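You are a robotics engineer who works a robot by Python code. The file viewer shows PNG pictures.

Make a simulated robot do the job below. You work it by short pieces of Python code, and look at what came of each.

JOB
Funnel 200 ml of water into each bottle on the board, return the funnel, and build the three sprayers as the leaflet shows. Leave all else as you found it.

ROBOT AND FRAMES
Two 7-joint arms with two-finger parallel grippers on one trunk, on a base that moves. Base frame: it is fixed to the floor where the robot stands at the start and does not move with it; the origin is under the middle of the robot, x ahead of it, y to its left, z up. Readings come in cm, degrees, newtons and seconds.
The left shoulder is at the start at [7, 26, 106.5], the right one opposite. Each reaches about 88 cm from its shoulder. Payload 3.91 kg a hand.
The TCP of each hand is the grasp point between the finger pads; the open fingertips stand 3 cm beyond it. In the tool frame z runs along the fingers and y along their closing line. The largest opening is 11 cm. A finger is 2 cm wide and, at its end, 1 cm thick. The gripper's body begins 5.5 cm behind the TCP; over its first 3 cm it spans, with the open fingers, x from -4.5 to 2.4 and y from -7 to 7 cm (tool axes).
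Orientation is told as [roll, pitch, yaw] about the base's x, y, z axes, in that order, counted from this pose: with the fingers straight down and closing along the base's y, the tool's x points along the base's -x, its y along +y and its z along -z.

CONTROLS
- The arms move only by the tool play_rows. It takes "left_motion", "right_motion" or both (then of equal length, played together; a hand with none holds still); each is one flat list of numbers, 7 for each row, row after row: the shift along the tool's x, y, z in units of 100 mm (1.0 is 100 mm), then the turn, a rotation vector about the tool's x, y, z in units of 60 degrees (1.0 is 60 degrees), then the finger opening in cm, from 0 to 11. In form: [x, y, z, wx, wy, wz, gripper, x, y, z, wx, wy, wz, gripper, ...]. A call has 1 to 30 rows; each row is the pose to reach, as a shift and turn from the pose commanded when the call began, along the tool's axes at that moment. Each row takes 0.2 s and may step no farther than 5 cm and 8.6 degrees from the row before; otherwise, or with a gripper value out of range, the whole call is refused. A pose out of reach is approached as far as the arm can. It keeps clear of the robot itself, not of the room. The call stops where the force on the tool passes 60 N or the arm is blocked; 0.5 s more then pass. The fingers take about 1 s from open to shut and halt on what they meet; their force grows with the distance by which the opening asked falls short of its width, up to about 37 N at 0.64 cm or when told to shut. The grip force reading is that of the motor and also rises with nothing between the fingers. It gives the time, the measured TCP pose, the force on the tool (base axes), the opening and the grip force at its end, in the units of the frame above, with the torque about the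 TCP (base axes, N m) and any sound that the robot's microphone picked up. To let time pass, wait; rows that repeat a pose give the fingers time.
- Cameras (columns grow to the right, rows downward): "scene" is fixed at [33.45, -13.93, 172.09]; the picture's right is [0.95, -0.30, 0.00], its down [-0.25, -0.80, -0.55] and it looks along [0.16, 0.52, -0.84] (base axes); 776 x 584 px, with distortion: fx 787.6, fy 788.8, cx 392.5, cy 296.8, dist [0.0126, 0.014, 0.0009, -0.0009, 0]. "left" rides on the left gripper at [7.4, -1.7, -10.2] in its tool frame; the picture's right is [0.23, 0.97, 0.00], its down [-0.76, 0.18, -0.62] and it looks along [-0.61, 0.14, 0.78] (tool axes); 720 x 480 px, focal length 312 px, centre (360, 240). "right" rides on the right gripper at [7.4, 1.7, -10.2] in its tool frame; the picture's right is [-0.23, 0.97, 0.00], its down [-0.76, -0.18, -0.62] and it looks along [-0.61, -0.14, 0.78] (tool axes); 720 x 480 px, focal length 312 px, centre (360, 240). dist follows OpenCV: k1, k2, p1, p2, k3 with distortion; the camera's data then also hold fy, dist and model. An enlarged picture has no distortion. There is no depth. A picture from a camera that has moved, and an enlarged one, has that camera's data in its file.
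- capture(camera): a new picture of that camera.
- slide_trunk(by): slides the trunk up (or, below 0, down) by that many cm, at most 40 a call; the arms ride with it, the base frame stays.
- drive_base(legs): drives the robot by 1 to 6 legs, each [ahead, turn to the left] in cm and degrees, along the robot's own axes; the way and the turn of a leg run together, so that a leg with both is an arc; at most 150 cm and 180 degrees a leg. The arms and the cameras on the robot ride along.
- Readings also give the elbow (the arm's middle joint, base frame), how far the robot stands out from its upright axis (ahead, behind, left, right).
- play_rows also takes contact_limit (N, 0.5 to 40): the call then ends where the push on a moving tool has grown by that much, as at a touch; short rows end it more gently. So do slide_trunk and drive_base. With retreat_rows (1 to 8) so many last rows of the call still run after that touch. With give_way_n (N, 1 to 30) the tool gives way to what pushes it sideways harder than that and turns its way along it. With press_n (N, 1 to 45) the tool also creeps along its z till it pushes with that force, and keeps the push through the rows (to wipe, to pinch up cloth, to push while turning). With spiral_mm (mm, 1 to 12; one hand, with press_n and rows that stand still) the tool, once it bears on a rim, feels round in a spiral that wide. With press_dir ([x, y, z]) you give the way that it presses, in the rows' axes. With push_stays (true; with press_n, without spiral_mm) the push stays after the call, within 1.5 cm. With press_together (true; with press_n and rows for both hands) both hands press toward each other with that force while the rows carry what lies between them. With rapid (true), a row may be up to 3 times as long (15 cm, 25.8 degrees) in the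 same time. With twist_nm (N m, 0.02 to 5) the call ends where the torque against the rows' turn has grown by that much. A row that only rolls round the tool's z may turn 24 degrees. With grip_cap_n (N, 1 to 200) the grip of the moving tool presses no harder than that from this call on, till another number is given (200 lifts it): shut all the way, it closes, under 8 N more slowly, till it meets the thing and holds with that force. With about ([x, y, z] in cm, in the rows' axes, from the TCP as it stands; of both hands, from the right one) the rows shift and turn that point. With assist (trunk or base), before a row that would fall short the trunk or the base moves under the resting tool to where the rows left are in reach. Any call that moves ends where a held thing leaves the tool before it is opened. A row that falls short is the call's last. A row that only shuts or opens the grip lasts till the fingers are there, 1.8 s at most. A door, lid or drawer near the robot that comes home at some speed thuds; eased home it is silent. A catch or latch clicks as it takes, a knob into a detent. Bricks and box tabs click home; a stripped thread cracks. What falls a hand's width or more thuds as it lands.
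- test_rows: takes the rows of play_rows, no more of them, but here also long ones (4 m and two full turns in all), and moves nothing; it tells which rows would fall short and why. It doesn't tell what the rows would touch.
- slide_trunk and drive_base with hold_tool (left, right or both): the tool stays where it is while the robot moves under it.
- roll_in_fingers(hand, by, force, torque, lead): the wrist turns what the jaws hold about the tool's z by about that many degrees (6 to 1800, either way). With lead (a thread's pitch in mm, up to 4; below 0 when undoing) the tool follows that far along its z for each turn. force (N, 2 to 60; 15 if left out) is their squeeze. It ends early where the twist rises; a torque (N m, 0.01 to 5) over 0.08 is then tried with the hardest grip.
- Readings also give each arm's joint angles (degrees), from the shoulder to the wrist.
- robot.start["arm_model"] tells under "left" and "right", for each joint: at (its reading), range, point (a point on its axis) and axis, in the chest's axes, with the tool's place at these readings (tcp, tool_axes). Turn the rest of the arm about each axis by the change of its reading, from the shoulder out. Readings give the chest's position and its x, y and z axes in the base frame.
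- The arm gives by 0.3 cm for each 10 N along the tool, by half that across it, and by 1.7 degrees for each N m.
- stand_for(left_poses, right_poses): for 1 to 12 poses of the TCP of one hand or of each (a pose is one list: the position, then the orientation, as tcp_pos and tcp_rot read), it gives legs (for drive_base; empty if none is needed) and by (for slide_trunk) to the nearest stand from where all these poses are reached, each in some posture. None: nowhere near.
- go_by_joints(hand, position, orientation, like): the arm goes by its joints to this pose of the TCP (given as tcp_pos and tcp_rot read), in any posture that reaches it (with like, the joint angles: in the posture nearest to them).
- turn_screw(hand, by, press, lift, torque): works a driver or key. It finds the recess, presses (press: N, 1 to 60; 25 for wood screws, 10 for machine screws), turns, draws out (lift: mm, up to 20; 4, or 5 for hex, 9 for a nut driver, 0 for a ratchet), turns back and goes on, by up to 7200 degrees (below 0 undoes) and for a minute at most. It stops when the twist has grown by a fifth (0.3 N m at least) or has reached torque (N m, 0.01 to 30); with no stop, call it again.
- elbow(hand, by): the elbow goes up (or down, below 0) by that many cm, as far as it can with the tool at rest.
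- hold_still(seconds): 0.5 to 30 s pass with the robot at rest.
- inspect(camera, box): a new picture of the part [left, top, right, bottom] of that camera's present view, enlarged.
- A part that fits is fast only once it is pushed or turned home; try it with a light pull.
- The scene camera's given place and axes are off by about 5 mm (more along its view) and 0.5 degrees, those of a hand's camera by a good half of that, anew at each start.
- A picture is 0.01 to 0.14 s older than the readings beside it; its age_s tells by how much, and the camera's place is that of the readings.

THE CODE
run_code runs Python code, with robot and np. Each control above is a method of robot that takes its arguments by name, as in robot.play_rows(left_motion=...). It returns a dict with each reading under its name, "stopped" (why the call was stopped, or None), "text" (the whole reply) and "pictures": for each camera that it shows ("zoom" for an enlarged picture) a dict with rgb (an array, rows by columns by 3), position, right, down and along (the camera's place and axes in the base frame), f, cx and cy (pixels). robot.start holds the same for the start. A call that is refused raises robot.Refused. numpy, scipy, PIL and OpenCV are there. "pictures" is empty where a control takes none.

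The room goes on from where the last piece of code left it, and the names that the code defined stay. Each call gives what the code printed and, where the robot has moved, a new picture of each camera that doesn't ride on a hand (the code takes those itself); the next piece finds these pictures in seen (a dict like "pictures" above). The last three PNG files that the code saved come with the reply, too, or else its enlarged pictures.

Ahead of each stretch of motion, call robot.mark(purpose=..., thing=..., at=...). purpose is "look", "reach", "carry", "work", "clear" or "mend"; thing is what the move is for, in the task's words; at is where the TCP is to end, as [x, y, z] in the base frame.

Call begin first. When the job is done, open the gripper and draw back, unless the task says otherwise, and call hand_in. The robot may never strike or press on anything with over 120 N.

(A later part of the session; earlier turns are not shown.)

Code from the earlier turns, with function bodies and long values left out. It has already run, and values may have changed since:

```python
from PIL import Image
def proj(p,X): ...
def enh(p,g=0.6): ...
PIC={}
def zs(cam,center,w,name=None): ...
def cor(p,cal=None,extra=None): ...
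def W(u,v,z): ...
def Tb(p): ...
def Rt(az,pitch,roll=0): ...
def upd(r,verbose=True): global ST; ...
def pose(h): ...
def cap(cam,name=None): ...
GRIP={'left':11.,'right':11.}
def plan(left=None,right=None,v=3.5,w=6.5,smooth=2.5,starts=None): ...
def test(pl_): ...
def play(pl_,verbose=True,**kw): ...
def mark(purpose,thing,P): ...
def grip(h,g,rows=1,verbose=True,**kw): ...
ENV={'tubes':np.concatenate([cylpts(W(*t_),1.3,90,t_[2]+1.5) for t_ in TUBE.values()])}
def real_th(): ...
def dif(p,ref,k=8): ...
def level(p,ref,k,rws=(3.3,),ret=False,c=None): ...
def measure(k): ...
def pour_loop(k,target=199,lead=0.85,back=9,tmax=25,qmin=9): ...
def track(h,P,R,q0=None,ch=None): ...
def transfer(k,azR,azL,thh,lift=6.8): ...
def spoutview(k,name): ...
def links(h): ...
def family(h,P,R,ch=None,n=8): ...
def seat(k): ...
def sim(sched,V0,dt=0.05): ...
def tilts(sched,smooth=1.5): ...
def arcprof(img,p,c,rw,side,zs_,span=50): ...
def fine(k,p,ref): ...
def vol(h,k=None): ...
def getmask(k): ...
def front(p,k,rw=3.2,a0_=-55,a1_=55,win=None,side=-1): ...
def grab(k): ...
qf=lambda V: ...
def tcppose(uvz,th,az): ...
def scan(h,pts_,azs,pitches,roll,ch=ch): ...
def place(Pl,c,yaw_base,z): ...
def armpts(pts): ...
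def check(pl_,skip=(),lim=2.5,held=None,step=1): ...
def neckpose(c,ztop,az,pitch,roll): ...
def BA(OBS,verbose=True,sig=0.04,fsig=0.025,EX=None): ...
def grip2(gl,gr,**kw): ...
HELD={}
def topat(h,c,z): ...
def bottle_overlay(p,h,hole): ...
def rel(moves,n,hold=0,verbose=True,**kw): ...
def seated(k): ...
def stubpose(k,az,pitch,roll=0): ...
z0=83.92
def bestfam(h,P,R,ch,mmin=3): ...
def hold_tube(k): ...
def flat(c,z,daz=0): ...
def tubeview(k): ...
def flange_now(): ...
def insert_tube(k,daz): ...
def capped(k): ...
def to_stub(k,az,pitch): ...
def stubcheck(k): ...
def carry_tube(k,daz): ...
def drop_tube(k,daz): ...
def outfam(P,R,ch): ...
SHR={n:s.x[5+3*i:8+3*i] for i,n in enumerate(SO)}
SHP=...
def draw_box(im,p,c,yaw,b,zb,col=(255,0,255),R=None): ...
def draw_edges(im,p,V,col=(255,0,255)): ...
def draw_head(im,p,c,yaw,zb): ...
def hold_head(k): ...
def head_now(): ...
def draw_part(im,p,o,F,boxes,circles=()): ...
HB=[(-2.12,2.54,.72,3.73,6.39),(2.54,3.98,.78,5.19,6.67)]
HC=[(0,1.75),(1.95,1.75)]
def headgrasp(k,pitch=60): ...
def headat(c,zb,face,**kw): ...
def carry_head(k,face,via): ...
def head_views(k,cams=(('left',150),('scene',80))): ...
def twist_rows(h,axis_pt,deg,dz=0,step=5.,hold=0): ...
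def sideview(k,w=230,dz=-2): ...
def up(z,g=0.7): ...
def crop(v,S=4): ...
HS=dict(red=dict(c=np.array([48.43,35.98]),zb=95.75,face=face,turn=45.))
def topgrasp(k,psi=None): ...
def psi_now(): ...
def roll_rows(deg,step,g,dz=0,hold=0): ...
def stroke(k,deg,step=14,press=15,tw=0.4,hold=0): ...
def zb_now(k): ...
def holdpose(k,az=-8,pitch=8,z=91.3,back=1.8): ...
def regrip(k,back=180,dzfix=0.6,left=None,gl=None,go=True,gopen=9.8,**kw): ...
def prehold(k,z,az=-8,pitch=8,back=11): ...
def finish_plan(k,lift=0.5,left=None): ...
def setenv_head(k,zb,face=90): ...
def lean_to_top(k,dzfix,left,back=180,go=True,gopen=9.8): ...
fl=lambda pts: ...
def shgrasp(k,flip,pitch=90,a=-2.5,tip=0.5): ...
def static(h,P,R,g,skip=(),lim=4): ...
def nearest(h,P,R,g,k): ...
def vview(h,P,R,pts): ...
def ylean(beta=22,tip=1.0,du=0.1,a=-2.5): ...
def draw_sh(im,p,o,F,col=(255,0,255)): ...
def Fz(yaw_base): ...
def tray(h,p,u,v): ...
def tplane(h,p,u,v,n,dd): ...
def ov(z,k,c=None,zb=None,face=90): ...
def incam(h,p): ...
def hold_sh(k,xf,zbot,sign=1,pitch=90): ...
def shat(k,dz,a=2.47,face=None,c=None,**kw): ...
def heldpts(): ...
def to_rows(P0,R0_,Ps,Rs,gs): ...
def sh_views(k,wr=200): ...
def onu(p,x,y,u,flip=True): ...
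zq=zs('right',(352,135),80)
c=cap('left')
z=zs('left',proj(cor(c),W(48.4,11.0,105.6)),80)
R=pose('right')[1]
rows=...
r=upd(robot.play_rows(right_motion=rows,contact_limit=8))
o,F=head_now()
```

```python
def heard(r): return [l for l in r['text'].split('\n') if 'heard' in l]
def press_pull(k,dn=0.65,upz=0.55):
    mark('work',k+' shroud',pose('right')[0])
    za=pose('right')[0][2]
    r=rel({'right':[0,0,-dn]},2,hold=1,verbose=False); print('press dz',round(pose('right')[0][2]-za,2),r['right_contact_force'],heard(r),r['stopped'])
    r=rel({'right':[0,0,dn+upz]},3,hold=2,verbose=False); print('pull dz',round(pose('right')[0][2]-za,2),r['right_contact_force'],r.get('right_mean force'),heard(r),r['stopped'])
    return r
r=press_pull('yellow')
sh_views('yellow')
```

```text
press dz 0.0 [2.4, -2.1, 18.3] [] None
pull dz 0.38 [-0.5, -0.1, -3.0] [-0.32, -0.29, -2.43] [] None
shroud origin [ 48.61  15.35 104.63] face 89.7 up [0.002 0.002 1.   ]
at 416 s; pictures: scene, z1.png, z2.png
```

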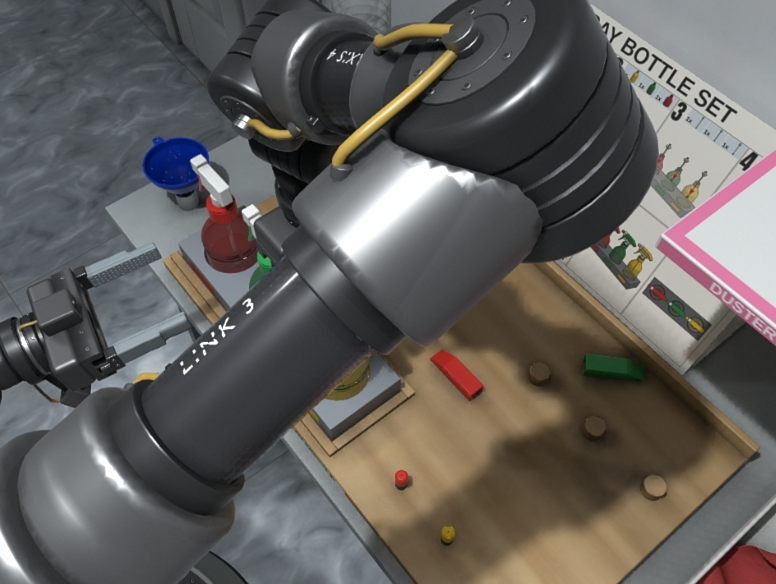

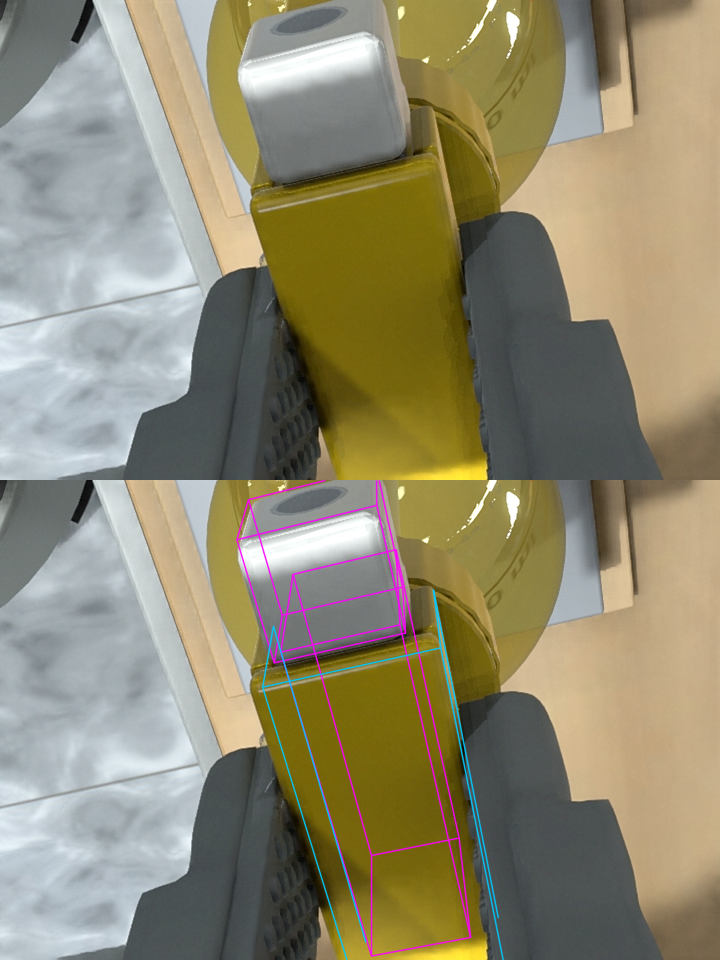

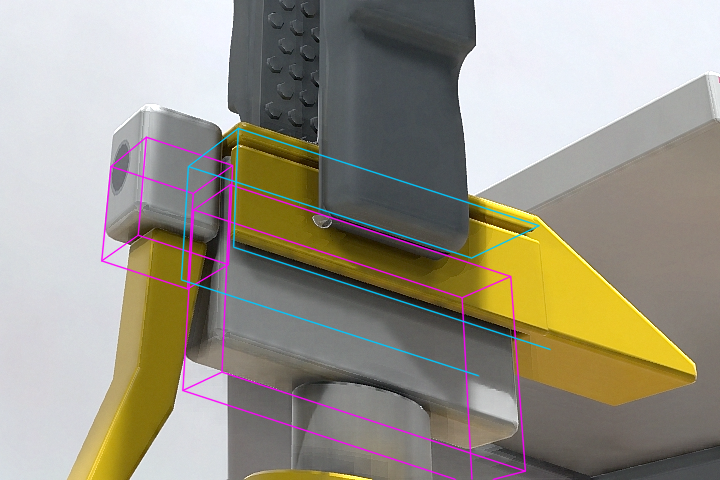

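```python
def setenv_sh(k): ENV['shroud_'+k]=SHP@Fz(111.1).T+W(HS[k]['c'][0],HS[k]['c'][1]+2.54,HS[k]['zbf']+5.03)
def setdown(dz=0.5,g=4.2):
    R=pose('right')[1]; rows=[]
    for d,g_ in ((dz*0.55,0),(dz,0),(dz,g)): rows+=[*map(float,R.T@np.array([0,0,-d])/10),0,0,0,g_]
    r=upd(robot.play_rows(right_motion=rows),False); GRIP['right']=g; print(r['right_contact_force'],Tb(pose('right')[0]).round(2),heard(r)); return r
mark('clear','yellow shroud',pose('right')[0]+[0,0,4])
r=setdown(0.52); HS['yellow']['c']=np.array([48.6,12.84]); setenv_sh('yellow')
P,R=pose('right'); Pg,Rg=shgrasp('red',1)
wps=[dict(P=P+[0,0,4.0],R=R,v=2.2),dict(P=W(57,6.5,111.5),R=R),dict(P=Pg+[0,0,14],R=Rg),dict(P=Pg+[0,0,4.5],R=Rg,v=2.5)]
pl_=plan(right=wps,smooth=3); res=check(pl_,lim=4); t_=test(pl_)
if 'every' in t_['text'] and min(v[0] for k,v in res.items() if 'shroud_yellow' not in k and 'head_yellow' not in k)>1.5:
    mark('reach','red shroud',Pg); r=play(pl_)
    c=cap('right'); o=np.array([*SHR['red'][:2],z0]); F=Fz(SHR['red'][2])
    zr_=zs('right',proj(cor(c),o+F@np.array([-3,0,1])),260); im=enh(zr_,0.7).copy(); draw_sh(im,zr_,o,F); Image.fromarray(im).save('z1.png')
```

```text
[0.4, 0.8, -0.1] [ 48.56  13.1  108.07] []
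clear {'rh-yellow': (3.5, 0), 'rh-head_yellow': (1.5, 0), 'rh-shroud_yellow': (1.2, 0), 'rh-shroud_red': (3.4, 14)}
   right margin [45. 46.  9. 25. 23. 93. 69.] end q [ 102.   29. -138.   91.  -48.    9. -103.] elbow [ 50. -12. 133.]
15 rows: every row is in reach
t 420.7 stopped: None
  left uvz [ 33.91  24.86 103.99] z [ 0.976 -0.199  0.087] x [ 0.086 -0.016 -0.996] w 8.56 gf 0.0 F [-0.2, 0.0, 0.5] T [0.0, 0.0, 0.02] q [0.6, 11.3, -78.1, 129.7, 52.7, -15.5, -20.8]
  right uvz [60.73  3.6  91.84] z [ 0.002  0.004 -1.   ] x [-0.016  1.     0.003] w 4.21 gf 0.0 F [-0.1, -0.2, -0.1] T [0.03, 0.0, 0.0] q [96.2, 32.7, -126.5, 89.5, -56.7, 5.4, -107.7]
   right joints allow a turn about the tool's z of: [290.0, -70.0]
  err right [ 0.17 -0.09 -0.08] [ 0.2  -0.1   0.43]
at 421 s; pictures: scene, z1.png
```

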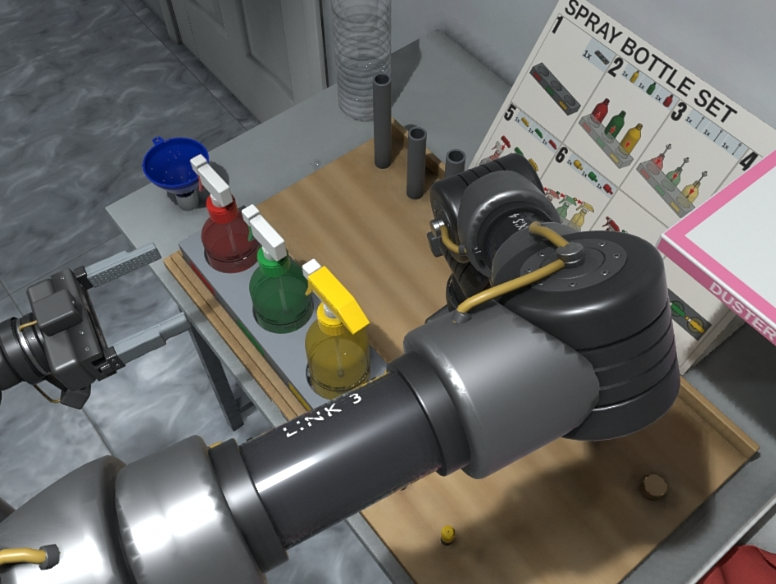

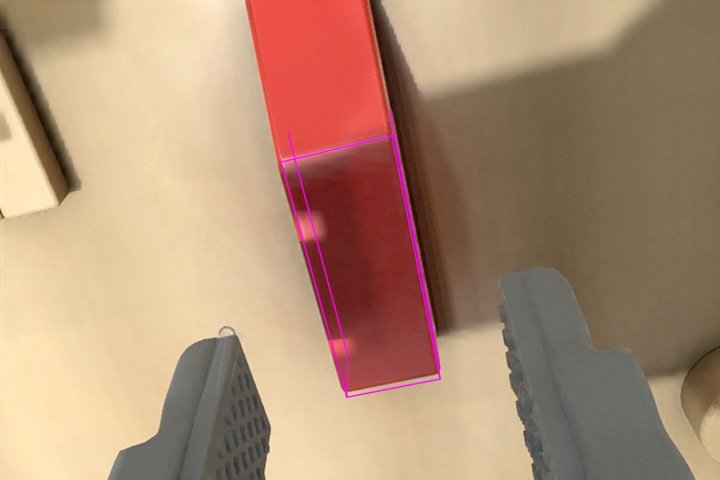

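```python
pl_=plan(right=[dict(P=Pg+W(0,0.08,0.1),R=Rg,g=3.4,v=1.5)],smooth=2)
r=play(pl_,verbose=False); r=grip('right',0,verbose=False); print(r['right_width'],r['right_contact_force'],Tb(pose('right')[0]).round(2))
zr_=zs('right',(360,170),300,'r_rsh'); Image.fromarray(enh(zr_,0.7)).save('z1.png')
```

```text
2.1 [-0.9, -0.4, 0.5] [60.45  3.86 87.41]
at 426 s; pictures: scene, z1.png
```

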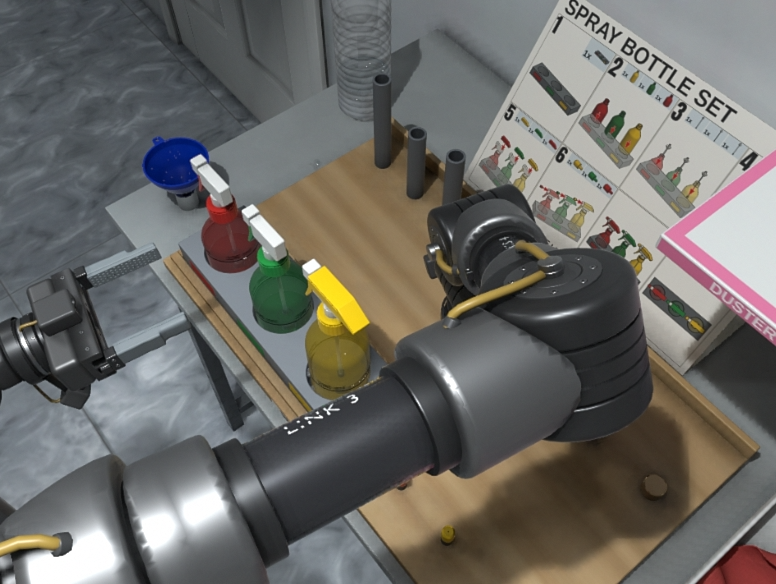

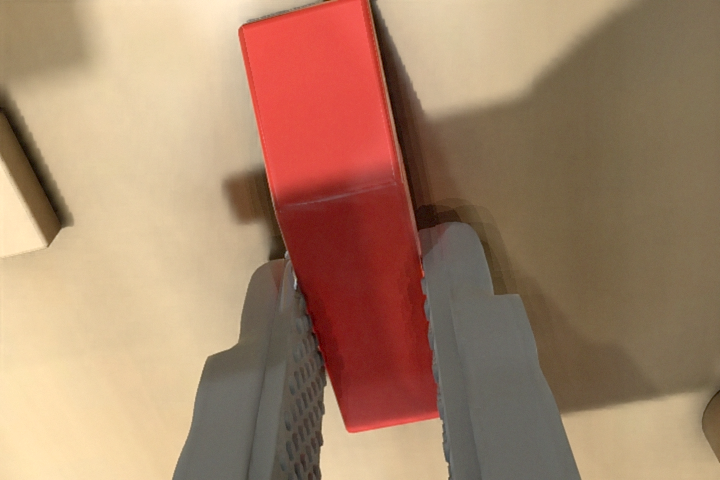

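```python
zp=PIC['r_rsh']
for nm,(u_,v_),zz in (('ridgeL',(276,209),1.72),('ridgeR',(404,181),1.72),('frontL',(345,433),1.72),('frontR',(438,418),1.72),('tailL',(238,26),3.3),('tailR',(368,-4),3.3)):
    print(nm,tplane('right',zp,u_,v_,[0,0,1],zz).round(2))
hold_sh('red',-2.55,3.53,sign=-1)
P,R=pose('right')
hv_=shat('red',2.3,c=HS['red']['c']+[2.2,0],v=2)
wps=[dict(P=P+W(0.3,0,5),R=Rt(82,90,180),v=2.0,w=8),dict(P=W(61,14,102),R=Rt(20,90,180),w=8),dict(P=W(59,28,108),R=Rt(-45,90,180),w=8),dict(hv_,w=8)]
pl_=plan(right=wps,smooth=3); res=check(pl_,skip=('shroud_red',),held={'right':heldpts(),'right_w':2.1},lim=4); t_=test(pl_)
```

```text
ridgeL [ 2.52 -1.04  1.72]
ridgeR [2.51 1.09 1.72]
frontL [-2.42 -1.09  1.72]
frontR [-2.46  0.82  1.72]
tailL [ 4.99 -1.06  3.3 ]
tailR [4.94 1.07 3.3 ]
clear {'rh-table': (0.5, 0), 'rh-shroud_yellow': (3.0, 7), 'rh-head_yellow': (3.5, 7), 'rh-head_red': (1.3, 27), 'rheld-head_red': (0.7, 27), 'rh-head_green': (3.7, 23), 'rheld-head_green': (2.6, 26), 'rheld-red': (3.9, 27)}
   right margin [ 70.  15.  20.  55.  -3. 102.  64.] end q [ 97.  -8. -95.  66. -87.   9.  90.] elbow [ 46.  13. 133.]
28 rows: every row is in reach
at 428 s; pictures: scene
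```

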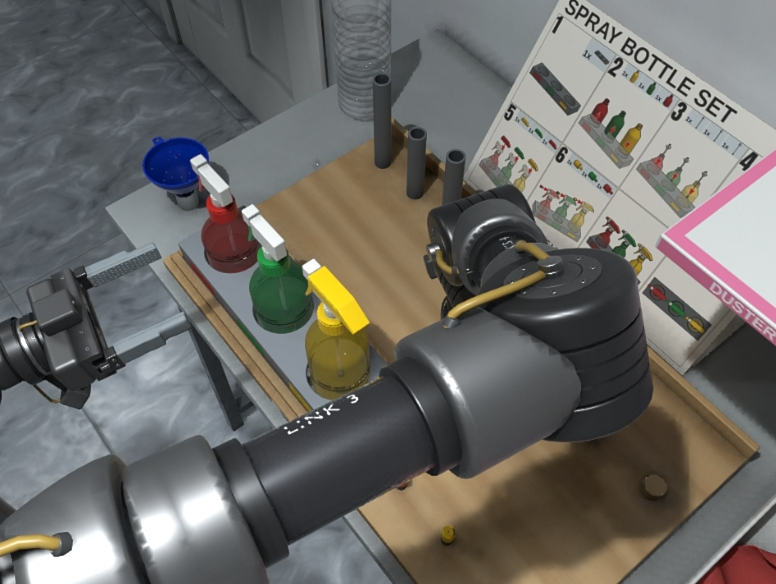

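```python
mark('carry','red shroud',shat('red',0.2,a=2.52)['P'])
r=play(pl_); del ENV['shroud_red']
k='red'; ho=W(*HS[k]['c'],HS[k]['zbf']); HF=Fz(111.1); o,F=head_now(); print(Tb(o))
c=cap('right'); z=zs('right',proj(cor(c),ho+HF@np.array([-1,-0.5,6.4])),170,'r_sh'); im=enh(z,0.8).copy(); draw_part(im,z,ho,HF,HB,HC); Image.fromarray(np.vstack([enh(z,0.8),im])).save('z1.png')
c=cap('left'); z=zs('left',proj(cor(c),ho+HF@np.array([0,0,6.5])),220,'l_sh'); im=enh(z,0.8).copy(); draw_part(im,z,ho,HF,HB,[]); draw_sh(im,z,o,F,(0,200,255)); Image.fromarray(im[::-1,::-1]).save('z2.png')
```

```text
t 434.3 stopped: None
  left uvz [ 33.93  24.86 103.98] z [ 0.976 -0.199  0.085] x [ 0.084 -0.016 -0.996] w 8.56 gf 0.0 F [0.1, -0.1, 0.9] T [0.01, 0.0, 0.0] q [0.7, 11.2, -78.1, 129.8, 52.8, -15.6, -20.9]
  right uvz [ 50.75  35.92 106.04] z [ 0.005  0.002 -1.   ] x [-0.002 -1.    -0.002] w 2.1 gf 36.8 F [-0.5, 0.5, 0.2] T [0.04, 0.01, 0.0] q [106.6, -8.7, -113.6, 72.9, -69.5, 22.9, 99.1]
   right joints allow a turn about the tool's z of: [80.0, -290.0]
  err right [0.03 0.05 0.09] [ 0.1 -0.3 -0.1]
[ 50.77583965  38.47336479 102.51450435]
at 435 s; pictures: scene, z1.png, z2.png
```

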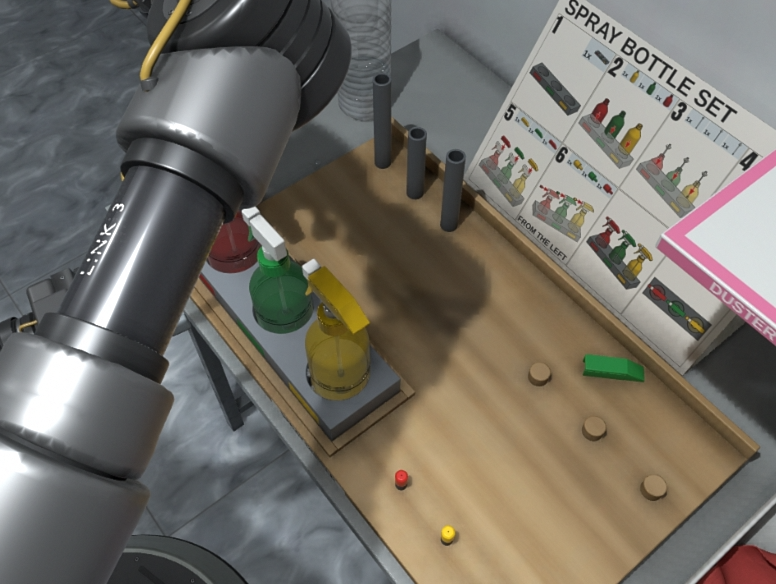

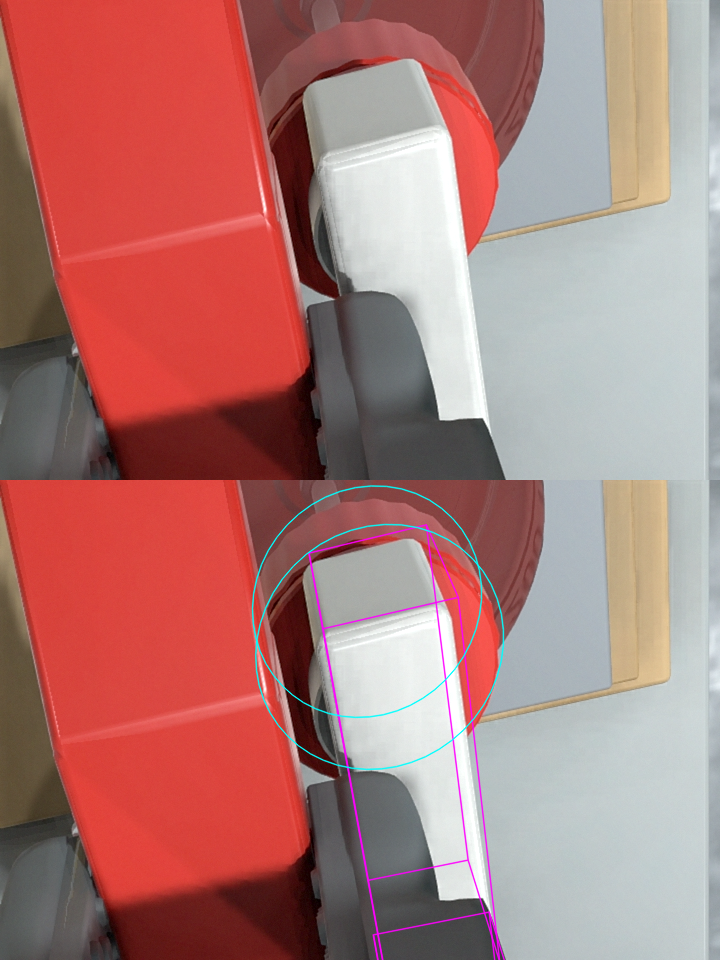

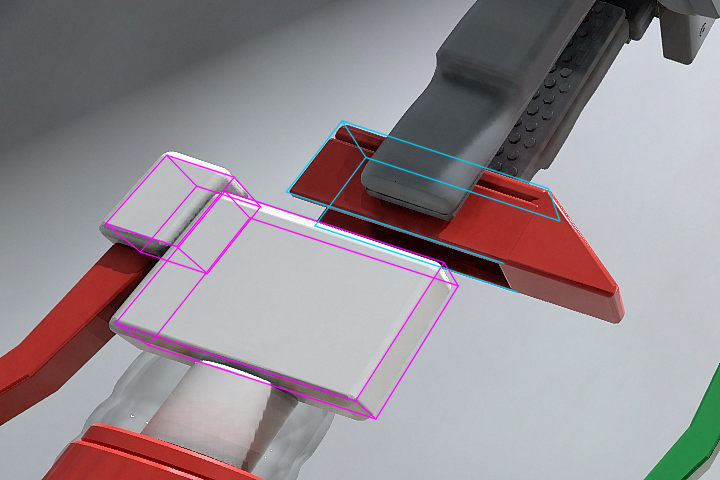

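```python
zr_=PIC['r_sh']; zt=pose('right')[0][2]-(HS['red']['zbf']+6.39); print(zt)
for nm,(u_,v_),zz in (('TL',(316,158),zt),('TR',(448,126),zt),('L2',(339,290),zt+0.05),('R2',(487,418),zt+0.05),('BL',(302,88),zt+2.6),('BR',(420,57),zt+2.6),('ridgeL',(55,268),1.72),('ridgeR',(275,213),1.72)):
    print(nm,tplane('right',zr_,u_,v_,[0,0,1],zz).round(2))
z=PIC['l_sh']
for nm,(x,y),u in (('wall front bot',(290,194),50.77-1.09),('cavity rear near',(503,263),50.77-0.81),('cavity rear far',(513,290),50.77+0.81),('body top front',(221,192),48.55-0.72),('body top rear',(440,263),48.55-0.72),('body bot front',(110,324),48.55-0.72),('body bot rear',(351,400),48.55-0.72)):
    print(nm,onu(z,x,y,u).round(2))
```

```text
4.359999999999999
TL [2.02 1.51 4.36]
TR [2.04 2.94 4.36]
L2 [0.44 1.5  4.41]
R2 [-1.65  3.01  4.41]
BL [1.98 1.51 6.96]
BR [2.01 2.98 6.96]
ridgeL [ 2.52 -1.04  1.72]
ridgeR [2.57 1.05 1.72]
wall front bot [ 49.68  38.32 102.47]
cavity rear near [ 49.96  33.47 102.55]
cavity rear far [ 51.58  33.46 102.47]
body top front [ 47.83  38.54 101.64]
body top rear [ 47.83  33.89 101.65]
body bot front [47.83 38.57 98.98]
body bot rear [47.83 33.91 99.01]
at 435 s; pictures: none, as the robot has not moved
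```

```python
R=pose('right')[1]; rows=[]
for d in [(0.9,0.4,0),(0.0,0.8,0.05),(0,1,0.2),(0,1,0.4)]+[(0,1,0.4+0.3*i) for i in range(1,9)]:
    f=d[1]; rows+=[-0.13*f/10,2.235*f/10,d[2]/10,0,0,0,0]
r=upd(robot.play_rows(right_motion=rows,contact_limit=8))
o,F=head_now(); print('above seat',round(Tb(o)[2]-HS['red']['zbf']-5.03,2))
c=cap('left'); z=zs('left',proj(cor(c),W(48.5,35.7,101.5)),170,'l_sh'); Image.fromarray(up(z,0.6)).save('z2.png')
Image.fromarray(enh(zs('right',(360,150),240),0.7)).save('z1.png')
```

```text
t 441.2 stopped: stopped in row 12 (right hand): the force on the tool changed by as much as was asked; the commanded pose now lies on the row's line, as far along as the tool got
  left uvz [ 33.88  24.87 103.99] z [ 0.975 -0.204  0.089] x [ 0.087 -0.017 -0.996] w 8.56 gf 0.0 F [-0.2, 0.3, 0.0] T [-0.04, -0.02, -0.02] q [0.7, 11.2, -78.1, 129.8, 52.8, -15.6, -20.9]
  right uvz [ 48.51  36.1  103.79] z [ 0.003  0.002 -1.   ] x [-0.    -1.    -0.002] w 2.1 gf 37.5 F [-0.2, -0.6, -0.3] T [-0.01, 0.04, 0.01] q [104.1, -8.7, -112.1, 76.9, -69.3, 18.7, 102.9]
   right joints allow a turn about the tool's z of: [70.0, -300.0] / heard: snap / stopped in row 12 (right hand): the force on the tool changed by as much as was asked; the commanded pose now lies on the row's line, as far along as the tool got
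above seat -0.06
at 442 s; pictures: scene, z2.png, z1.png
```

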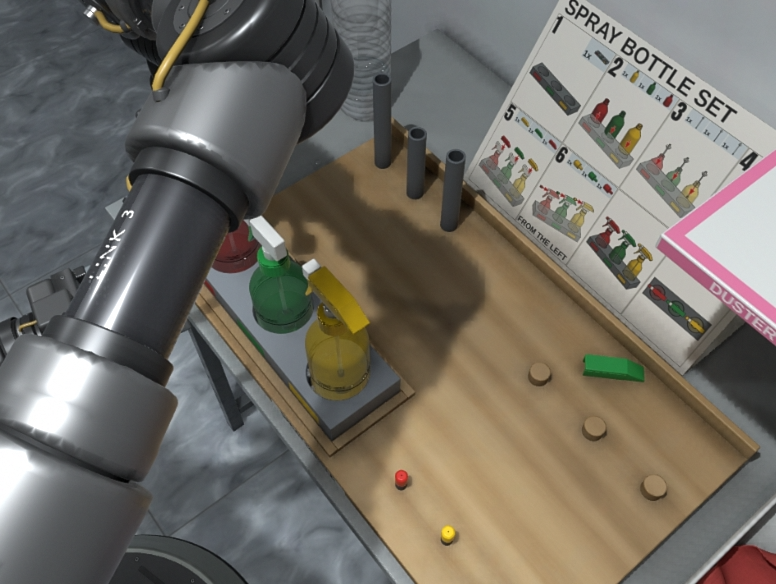

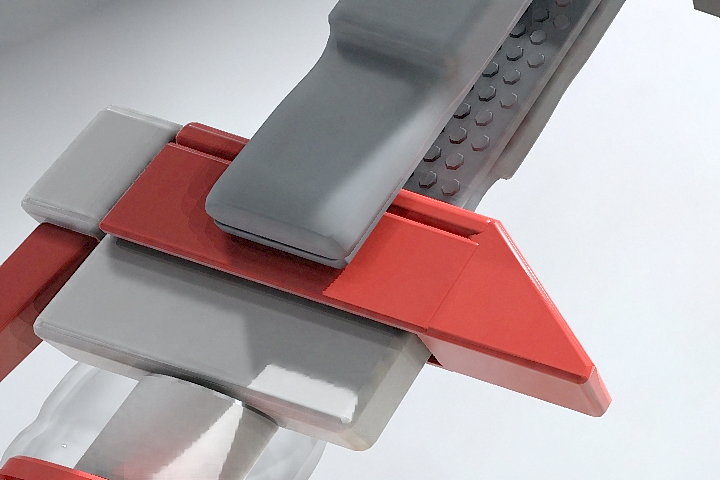

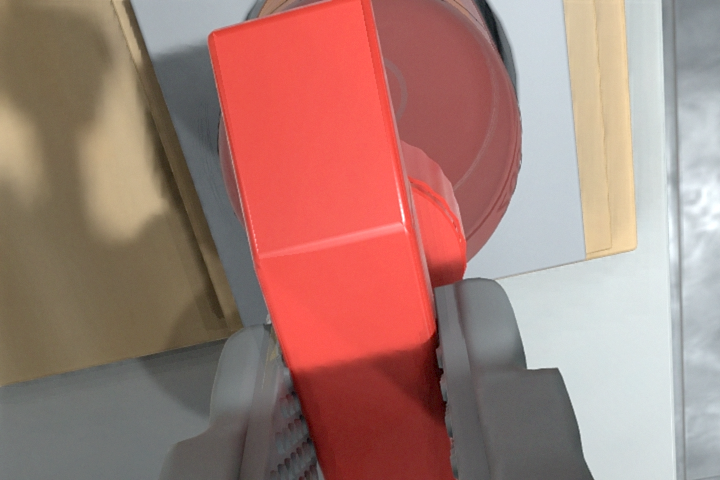

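```python
r=press_pull('red')
c=cap('left'); z=zs('left',proj(cor(c),W(48.5,35.7,101.5)),170,'l_sh'); Image.fromarray(up(z,0.6)).save('z2.png')
HS['red']['c']=np.array([48.52,36.05]); setenv_sh('red')
P,R=pose('right')
for pit in (70,62,55):
    Pg,Rg=shgrasp('green',1,pit,a=-2.2,tip=0.6)
    wps=[dict(P=P+[0,0,3.8],R=R,v=2.2,g=4),dict(P=W(57,30,108.5),R=Rt(-82,86,180),g=3.4),dict(P=W(64,10,101),R=Rt(-55,pit+3,180)),dict(P=Pg-9*Rg[:,2],R=Rg),dict(P=Pg,R=Rg,v=2.5,g=3.1)]
    GRIP['right']=4; pl_=plan(right=wps,smooth=3); GRIP['right']=0
    print(pit,Tb(Pg).round(2)); res=check(pl_,lim=7,skip=('red','head_red','shroud_red')); t_=test(pl_)
```

```text
press dz 0.0 [0.7, 0.9, 13.1] [] None
pull dz 0.57 [-0.7, -0.8, -2.5] [-0.13, 0.24, -2.79] [] None
70 [74.68 -5.27 87.38]
clear {'rh-head_green': (3.5, 4), 'rh-head_yellow': (4.3, 10), 'rh-shroud_yellow': (4.4, 11), 'rh-yellow': (6.5, 11), 'rarm-shelf': (4.4, 20), 'rh-rail': (0.5, 21), 'rh-shroud_green': (0.7, 21), 'rh-table': (-0.0, 22)}
   right margin [60. 14. -3. 55. 12. 87. 69.] end q [  91.   20. -150.   57.  -44.   10.   21.] elbow [ 51.  -6. 127.]
23 rows: every row is in reach
62 [74.48 -5.06 87.25]
clear {'rh-head_green': (3.6, 4), 'rh-head_yellow': (4.2, 10), 'rh-shroud_yellow': (3.8, 11), 'rh-yellow': (6.0, 12), 'rh-rail': (0.7, 22), 'rh-shroud_green': (0.7, 21), 'rh-table': (-0.1, 22), 'rarm-shelf': (6.6, 22)}
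   right margin [60. 14. -3. 59. 12. 87. 69.] end q [  91.   18. -150.   61.  -47.    1.   25.] elbow [ 51.  -5. 127.]
23 rows: every row is in reach
55 [74.31 -4.89 87.1 ]
clear {'rh-head_green': (3.5, 4), 'rh-head_yellow': (3.8, 10), 'rh-shroud_yellow': (3.6, 11), 'rh-yellow': (5.4, 11), 'rh-rail': (0.8, 21), 'rh-shroud_green': (0.7, 20), 'rh-table': (-0.2, 21)}
   right margin [60. 14. -3. 59. 12. 87. 69.] end q [  90.   16. -150.   62.  -50.   -7.   29.] elbow [ 51.  -4. 126.]
22 rows: every row is in reach
at 450 s; pictures: scene, z2.png
```

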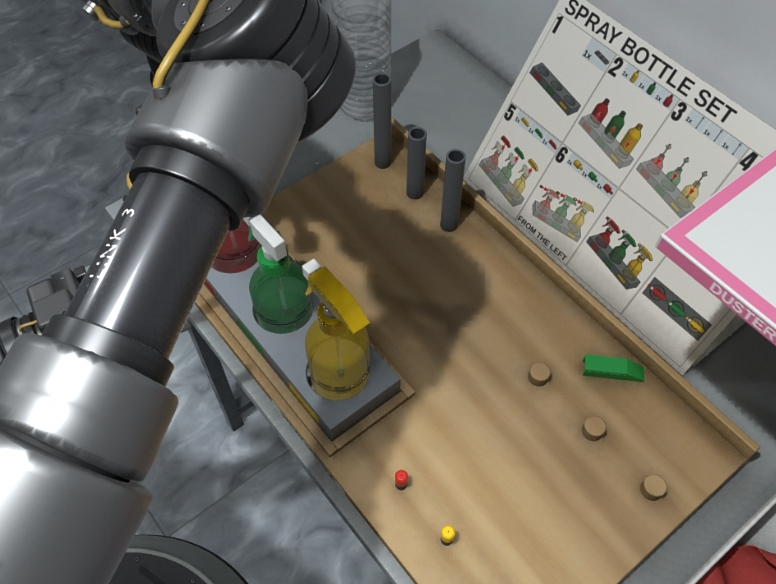

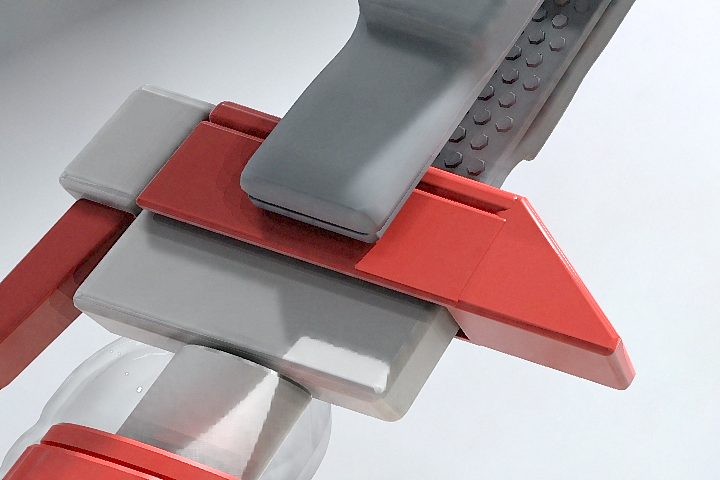

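```python
Pg,Rg=shgrasp('green',1,63,a=-2.2,tip=0.6)
def hold_from(k,P,R,o=None,yaw=None):
    o=np.array([*SHR[k][:2],z0]) if o is None else o; F=Fz(SHR[k][2] if yaw is None else yaw)
    HELD['right']=dict(k=k,o=R.T@(o-P),F=R.T@F)
hold_from('green',Pg,Rg)
P,R=pose('right')
wa=[dict(P=P+[0,0,3.8],R=R,v=2.2,g=4),dict(P=W(57,30,108.5),R=Rt(-82,86,180),g=3.4),dict(P=W(64,10,101),R=Rt(-55,66,180)),dict(P=Pg-9*Rg[:,2],R=Rg)]
wb_=[dict(P=Pg+W(-1.5,1.5,5),R=Rg,v=2),dict(P=W(62,12,104),R=Rt(-65,63,180)),dict(shat('green',3.5,c=HS['green']['c']+[7,0])),shat('green',2.3,c=HS['green']['c']+[2.2,0],v=2),shat('green',2.0),shat('green',-0.5)]
pl_=plan(right=wa+[dict(P=Pg,R=Rg)]+wb_,smooth=3); t_=test(pl_)
p2=plan(right=wb_,starts={'right':(Pg,Rg)},smooth=3); check(p2,skip=('shroud_green',),held={'right':heldpts(),'right_w':2.1},lim=4)
```

```text
39 rows: every row is in reach
clear {'rh-rail': (1.0, 0), 'rheld-rail': (0.1, 0), 'rh-table': (0.2, 0), 'rh-head_yellow': (3.7, 10), 'rh-shroud_yellow': (3.4, 10), 'rh-head_green': (0.3, 18), 'rheld-head_green': (0.1, 20), 'rheld-head_yellow': (1.9, 20), 'rh-green': (1.8, 20), 'rheld-green': (1.1, 20)}
   right margin [59.  5. -2. 59. -3. 76. 77.] end q [ 108.  -15. -124.   76.  -85.   32.   95.] elbow [ 43.  16. 139.]
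at 453 s; pictures: scene
```

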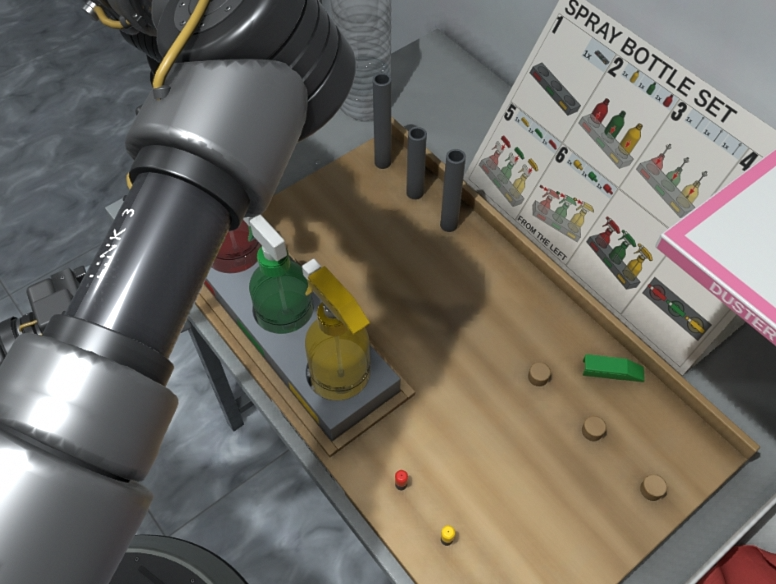

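```python
mark('clear','red shroud',pose('right')[0]+[0,0,4])
r=setdown(0.55)
P,R=pose('right')
wa=[dict(P=P+[0,0,3.8],R=R,v=2.2,g=4),dict(P=W(57,30,108.5),R=Rt(-82,86,180),g=3.4),dict(P=W(64,10,101),R=Rt(-55,66,180)),dict(P=Pg-9*Rg[:,2],R=Rg),dict(P=Pg-4.5*Rg[:,2],R=Rg,v=2.2,g=3.2)]
pl_=plan(right=wa,smooth=3); res=check(pl_,lim=4); t_=test(pl_)
if 'every' in t_['text']:
    mark('reach','green shroud',Pg); r=play(pl_)
    c=cap('right'); o=np.array([*SHR['green'][:2],z0]); F=Fz(SHR['green'][2])
    zr_=zs('right',proj(cor(c),o+F@np.array([-3,0,1])),280); im=enh(zr_,0.7).copy(); draw_sh(im,zr_,o,F); Image.fromarray(im).save('z1.png')
```

```text
[-0.4, -0.7, -0.2] [ 48.52  35.97 103.89] []
clear {'rh-red': (3.1, 0), 'rh-head_red': (1.5, 0), 'rh-shroud_red': (1.2, 1), 'rh-head_green': (3.5, 4), 'rh-rail': (2.8, 20), 'rh-shroud_green': (2.6, 20), 'rh-table': (3.9, 20)}
   right margin [60. 14. -3. 59. 12. 87. 69.] end q [  98.   19. -150.   70.  -49.    0.   29.] elbow [ 51.  -5. 131.]
21 rows: every row is in reach
t 460.6 stopped: None
  left uvz [ 33.93  24.82 103.98] z [ 0.976 -0.2    0.087] x [ 0.086 -0.016 -0.996] w 8.56 gf 0.0 F [-0.7, 0.7, 0.0] T [0.02, 0.04, -0.02] q [0.7, 11.2, -78.1, 129.9, 52.8, -15.6, -21.0]
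  right uvz [72.9  -3.89 91.15] z [ 0.32  -0.324 -0.89 ] x [ 0.621 -0.638  0.456] w 3.18 gf 0.1 F [0.3, -0.5, 0.2] T [-0.01, 0.03, 0.04] q [89.4, 27.0, -123.8, 65.5, -64.8, -13.3, 14.7]
   right joints allow a turn about the tool's z of: [180.0, -190.0]
  err right [-0.18 -0.27 -0.13] [ 0.05 -0.2  -0.07]
at 461 s; pictures: scene, z1.png
```

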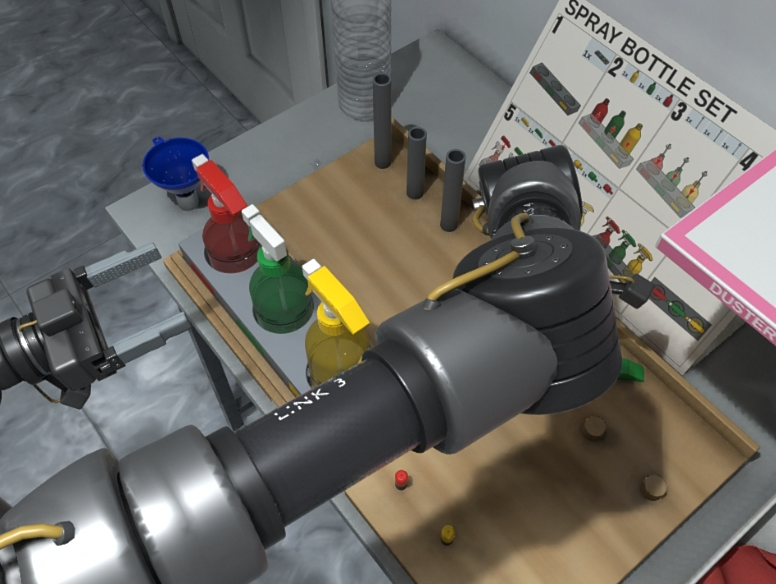

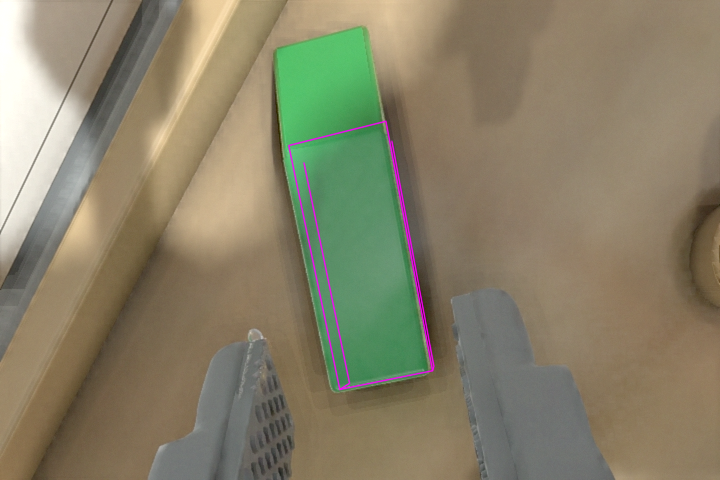

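```python
P,R=pose('right'); n_=R.T@np.array([0,0,1.])
q=[tplane('right',zr_,u_,v_,n_,z0+1.81-P[2]) for u_,v_ in ((331,392),(433,373),(283,146),(385,122))]; print(np.round(q,2))
fm=(q[0]+q[1])/2; rm=(q[2]+q[3])/2; ax_=R@(fm-rm); yaw=np.degrees(np.arctan2(ax_[1],ax_[0])); ow=P+R@fm; print(yaw,ow,SHR['green'],np.linalg.norm(fm-rm))
SHR['green']=np.array([ow[0],ow[1],SHR['green'][2]])
Pg,Rg=shgrasp('green',1,63,a=-2.2,tip=0.6); print(R.T@(Pg-P))
pl_=plan(right=[dict(P=Pg,R=Rg,g=3.1,v=1.3)],smooth=2)
r=play(pl_,verbose=False); print(r['right_contact_force']); r=grip('right',0,verbose=False); print(r['right_width'],r['right_contact_force'],Tb(pose('right')[0]).round(2))
zr_=zs('right',(360,160),320,'r_gsh'); Image.fromarray(enh(zr_,0.7)).save('z1.png')
```

```text
[[-1.66 -1.19  5.24]
 [-1.69  1.07  5.22]
 [ 2.93 -1.1   7.59]
 [ 2.91  1.05  7.57]]
155.02123147805537 [70.25581903 22.30679412 85.73      ] [ 70.28895511  22.55728474 155.45666604] 5.16034949631053
[ 0.05795637 -0.06581456  4.38919214]
[0.3, -0.1, -0.1]
2.1 [0.0, -0.4, 0.2] [74.34 -5.04 87.28]
at 466 s; pictures: scene, z1.png
```

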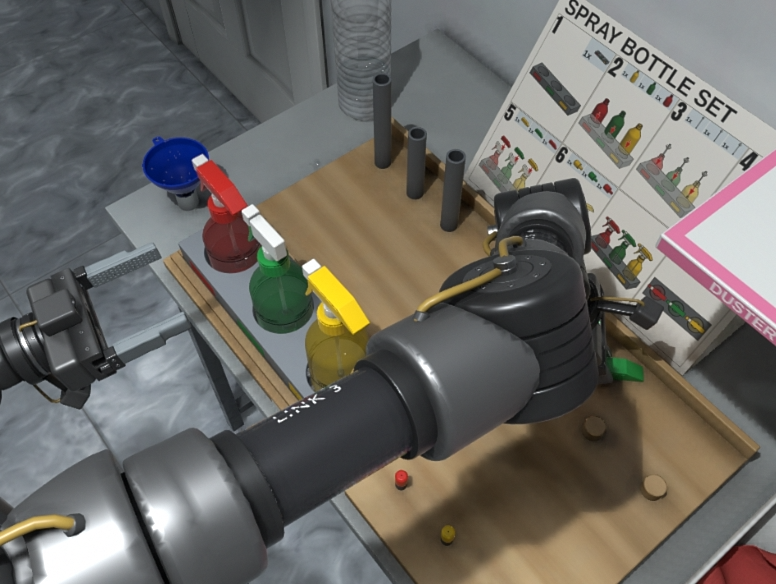

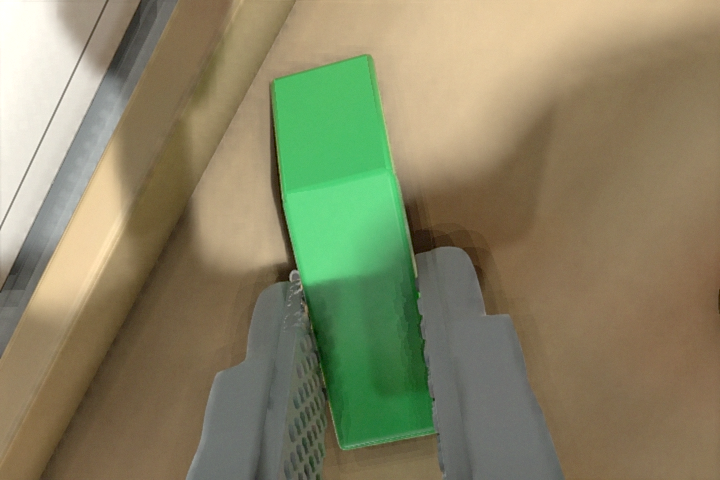

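```python
P,R=pose('right'); n_=R.T@np.array([0,0,1.]); zp=PIC['r_gsh']
q=[tplane('right',zp,u_,v_,n_,z0+1.81-P[2]) for u_,v_ in ((340,450),(438,433),(283,196),(396,169))]; print(np.round(q,2))
up_=n_.copy(); up_[1]=0; up_/=np.linalg.norm(up_); fw=np.cross([0,1,0],up_); fw*=-np.sign(fw[2])
fm=(q[0]+q[1])/2; rm=(q[2]+q[3])/2; print(fm@fw,rm@fw)
org=(fm+rm)/2+fw*2.56-up_*1.81; org[1]=0
HELD['right']=dict(k='green',o=org,F=np.stack([fw,np.cross(up_,fw),up_],1))
HS['green']['c']=np.array([48.42,24.36])
wb_=[dict(P=P+W(-1.2,1.2,4.5),R=R,v=1.8),dict(P=W(62,12,104),R=Rt(-65,63,180)),dict(shat('green',3.8,c=HS['green']['c']+[7,0])),shat('green',2.35,a=2.52,c=HS['green']['c']+[2.4,0],v=2)]
pl_=plan(right=wb_,smooth=3); res=check(pl_,skip=('shroud_green',),held={'right':heldpts(),'right_w':2.1},lim=4); t_=test(pl_)
if 'every' in t_['text']:
    mark('carry','green shroud',shat('green',0.2,a=2.52)['P'])
    r=play(pl_); del ENV['shroud_green']
    k='green'; ho=W(*HS[k]['c'],HS[k]['zbf']); HF=Fz(111.1); o,F=head_now(); print(Tb(o))
    c=cap('right'); z=zs('right',proj(cor(c),ho+HF@np.array([-0.5,-0.8,6.4])),220,'r_sh'); im=enh(z,0.8).copy(); draw_part(im,z,ho,HF,HB,HC); Image.fromarray(np.vstack([enh(z,0.8),im])).save('z1.png')
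    c=cap('left'); z=zs('left',proj(cor(c),ho+HF@np.array([-0.8,0,6.5])),190,'l_sh'); im=enh(z,0.8).copy(); draw_part(im,z,ho,HF,HB,[]); draw_sh(im,z,o,F,(0,200,255)); Image.fromarray(im[::-1,::-1]).save('z2.png')
```

```text
[[-1.8  -1.05  0.83]
 [-1.8   0.95  0.82]
 [ 2.69 -1.08  3.12]
 [ 2.7   1.1   3.12]]
1.2269509240953234 -3.820764485012863
clear {'rh-rail': (1.2, 0), 'rheld-rail': (0.1, 0), 'rh-table': (0.2, 0), 'rh-shroud_yellow': (3.6, 10), 'rh-head_yellow': (3.6, 11), 'rh-head_green': (1.1, 19), 'rheld-head_green': (0.9, 19), 'rheld-head_yellow': (2.7, 19), 'rheld-shroud_yellow': (4.0, 19)}
   right margin [59.  5. 13. 55. -3. 75. 84.] end q [ 111.  -16. -127.   71.  -87.   36.   88.] elbow [ 42.  16. 140.]
20 rows: every row is in reach
t 472.5 stopped: None
  left uvz [ 33.93  24.86 103.98] z [ 0.976 -0.202  0.085] x [ 0.084 -0.016 -0.996] w 8.56 gf 0.0 F [-0.1, 0.2, -0.6] T [-0.02, -0.01, 0.0] q [0.7, 11.1, -78.1, 130.0, 52.8, -15.8, -21.2]
  right uvz [ 50.95  25.58 108.11] z [-0.002 -0.451 -0.893] x [ 0.003 -0.893  0.451] w 2.09 gf 36.6 F [-0.5, 0.1, 0.3] T [0.0, 0.0, 0.0] q [115.0, -17.4, -134.0, 73.8, -78.2, 42.0, 91.4]
   right joints allow a turn about the tool's z of: [80.0, -60.0]
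  err right [ 0.13 -0.03  0.23] [0.3  0.18 0.11]
[ 50.93334173  26.86553781 104.75660675]
at 474 s; pictures: scene, z1.png, z2.png
```

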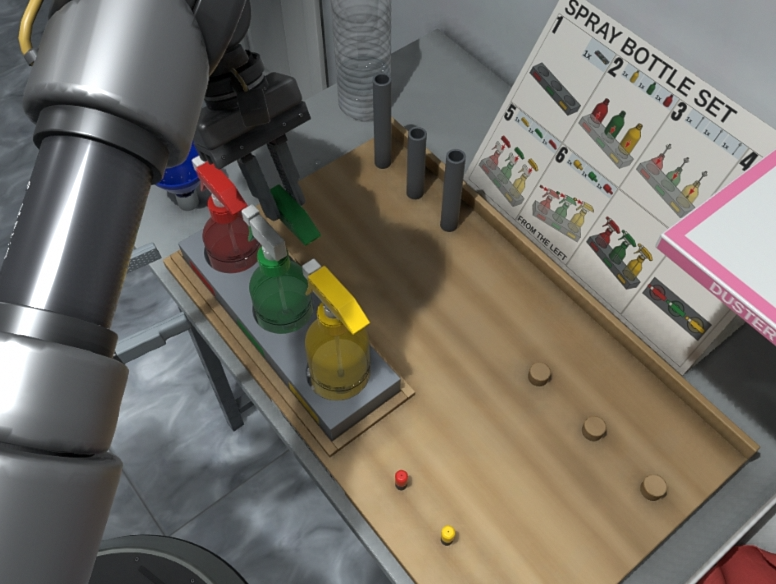

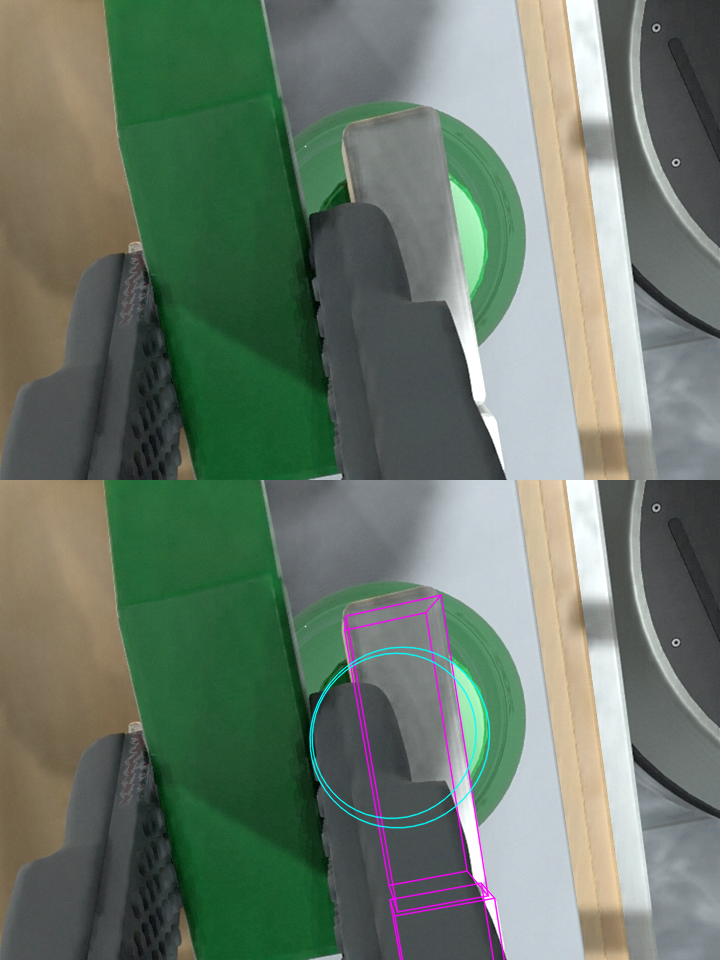

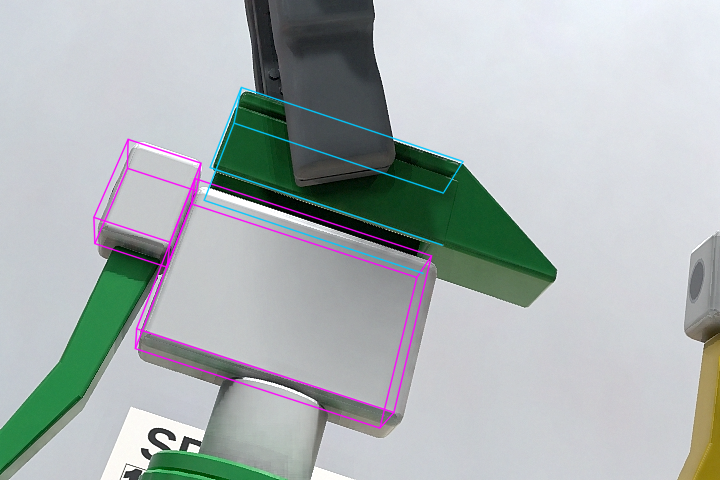

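```python
HS['green']['zbf']=97.2
P,R=pose('right'); n_=R.T@np.array([0,0,1.]); zr_=PIC['r_sh']; o,F=head_now()
def tw(u_,v_,zw): return Tb(R@tplane('right',zr_,u_,v_,n_,zw-P[2])+P).round(2)
for nm,(u_,v_),zw in (('TL',(342,127),103.59),('TR',(438,105),103.59),('L2',(353,200),103.55),('R2',(485,400),103.55),('ridgeL',(117,130),o[2]+1.81),('ridgeR',(282,92),o[2]+1.81),('edgeL',(199,478),o[2]+1.81)):
    print(nm,tw(u_,v_,zw))
z=PIC['l_sh']; print(Tb(o))
for nm,(x,y),u in (('wall front bot',(215,170),50.9-1.09),('wall rear bot',(444,246),50.9-1.09),('cavity rear near',(420,239),50.9-0.81),('tail near',(556,280),50.9-1.09),('body top front',(201,186),48.45-0.72),('body top rear',(437,263),48.45-0.72),('body bot front',(142,337),48.45-0.72),('body bot rear',(402,419),48.45-0.72)):
    print(nm,onu(z,x,y,u).round(2))
```

```text
TL [ 49.11  22.1  103.59]
TR [ 47.62  22.09 103.59]
L2 [ 49.13  23.22 103.55]
R2 [ 47.61  26.74 103.55]
ridgeL [ 52.03  21.8  106.57]
ridgeR [ 49.85  21.8  106.57]
edgeL [ 51.94  26.53 106.57]
[ 50.93334173  26.86553781 104.75660675]
wall front bot [ 49.81  26.73 104.7 ]
wall rear bot [ 49.81  21.76 104.68]
cavity rear near [ 50.09  22.24 104.76]
tail near [ 49.81  19.33 104.73]
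body top front [ 47.73  26.74 103.64]
body top rear [ 47.73  22.09 103.64]
body bot front [ 47.73  26.75 100.98]
body bot rear [ 47.73  22.06 101.02]
at 474 s; pictures: none, as the robot has not moved
```

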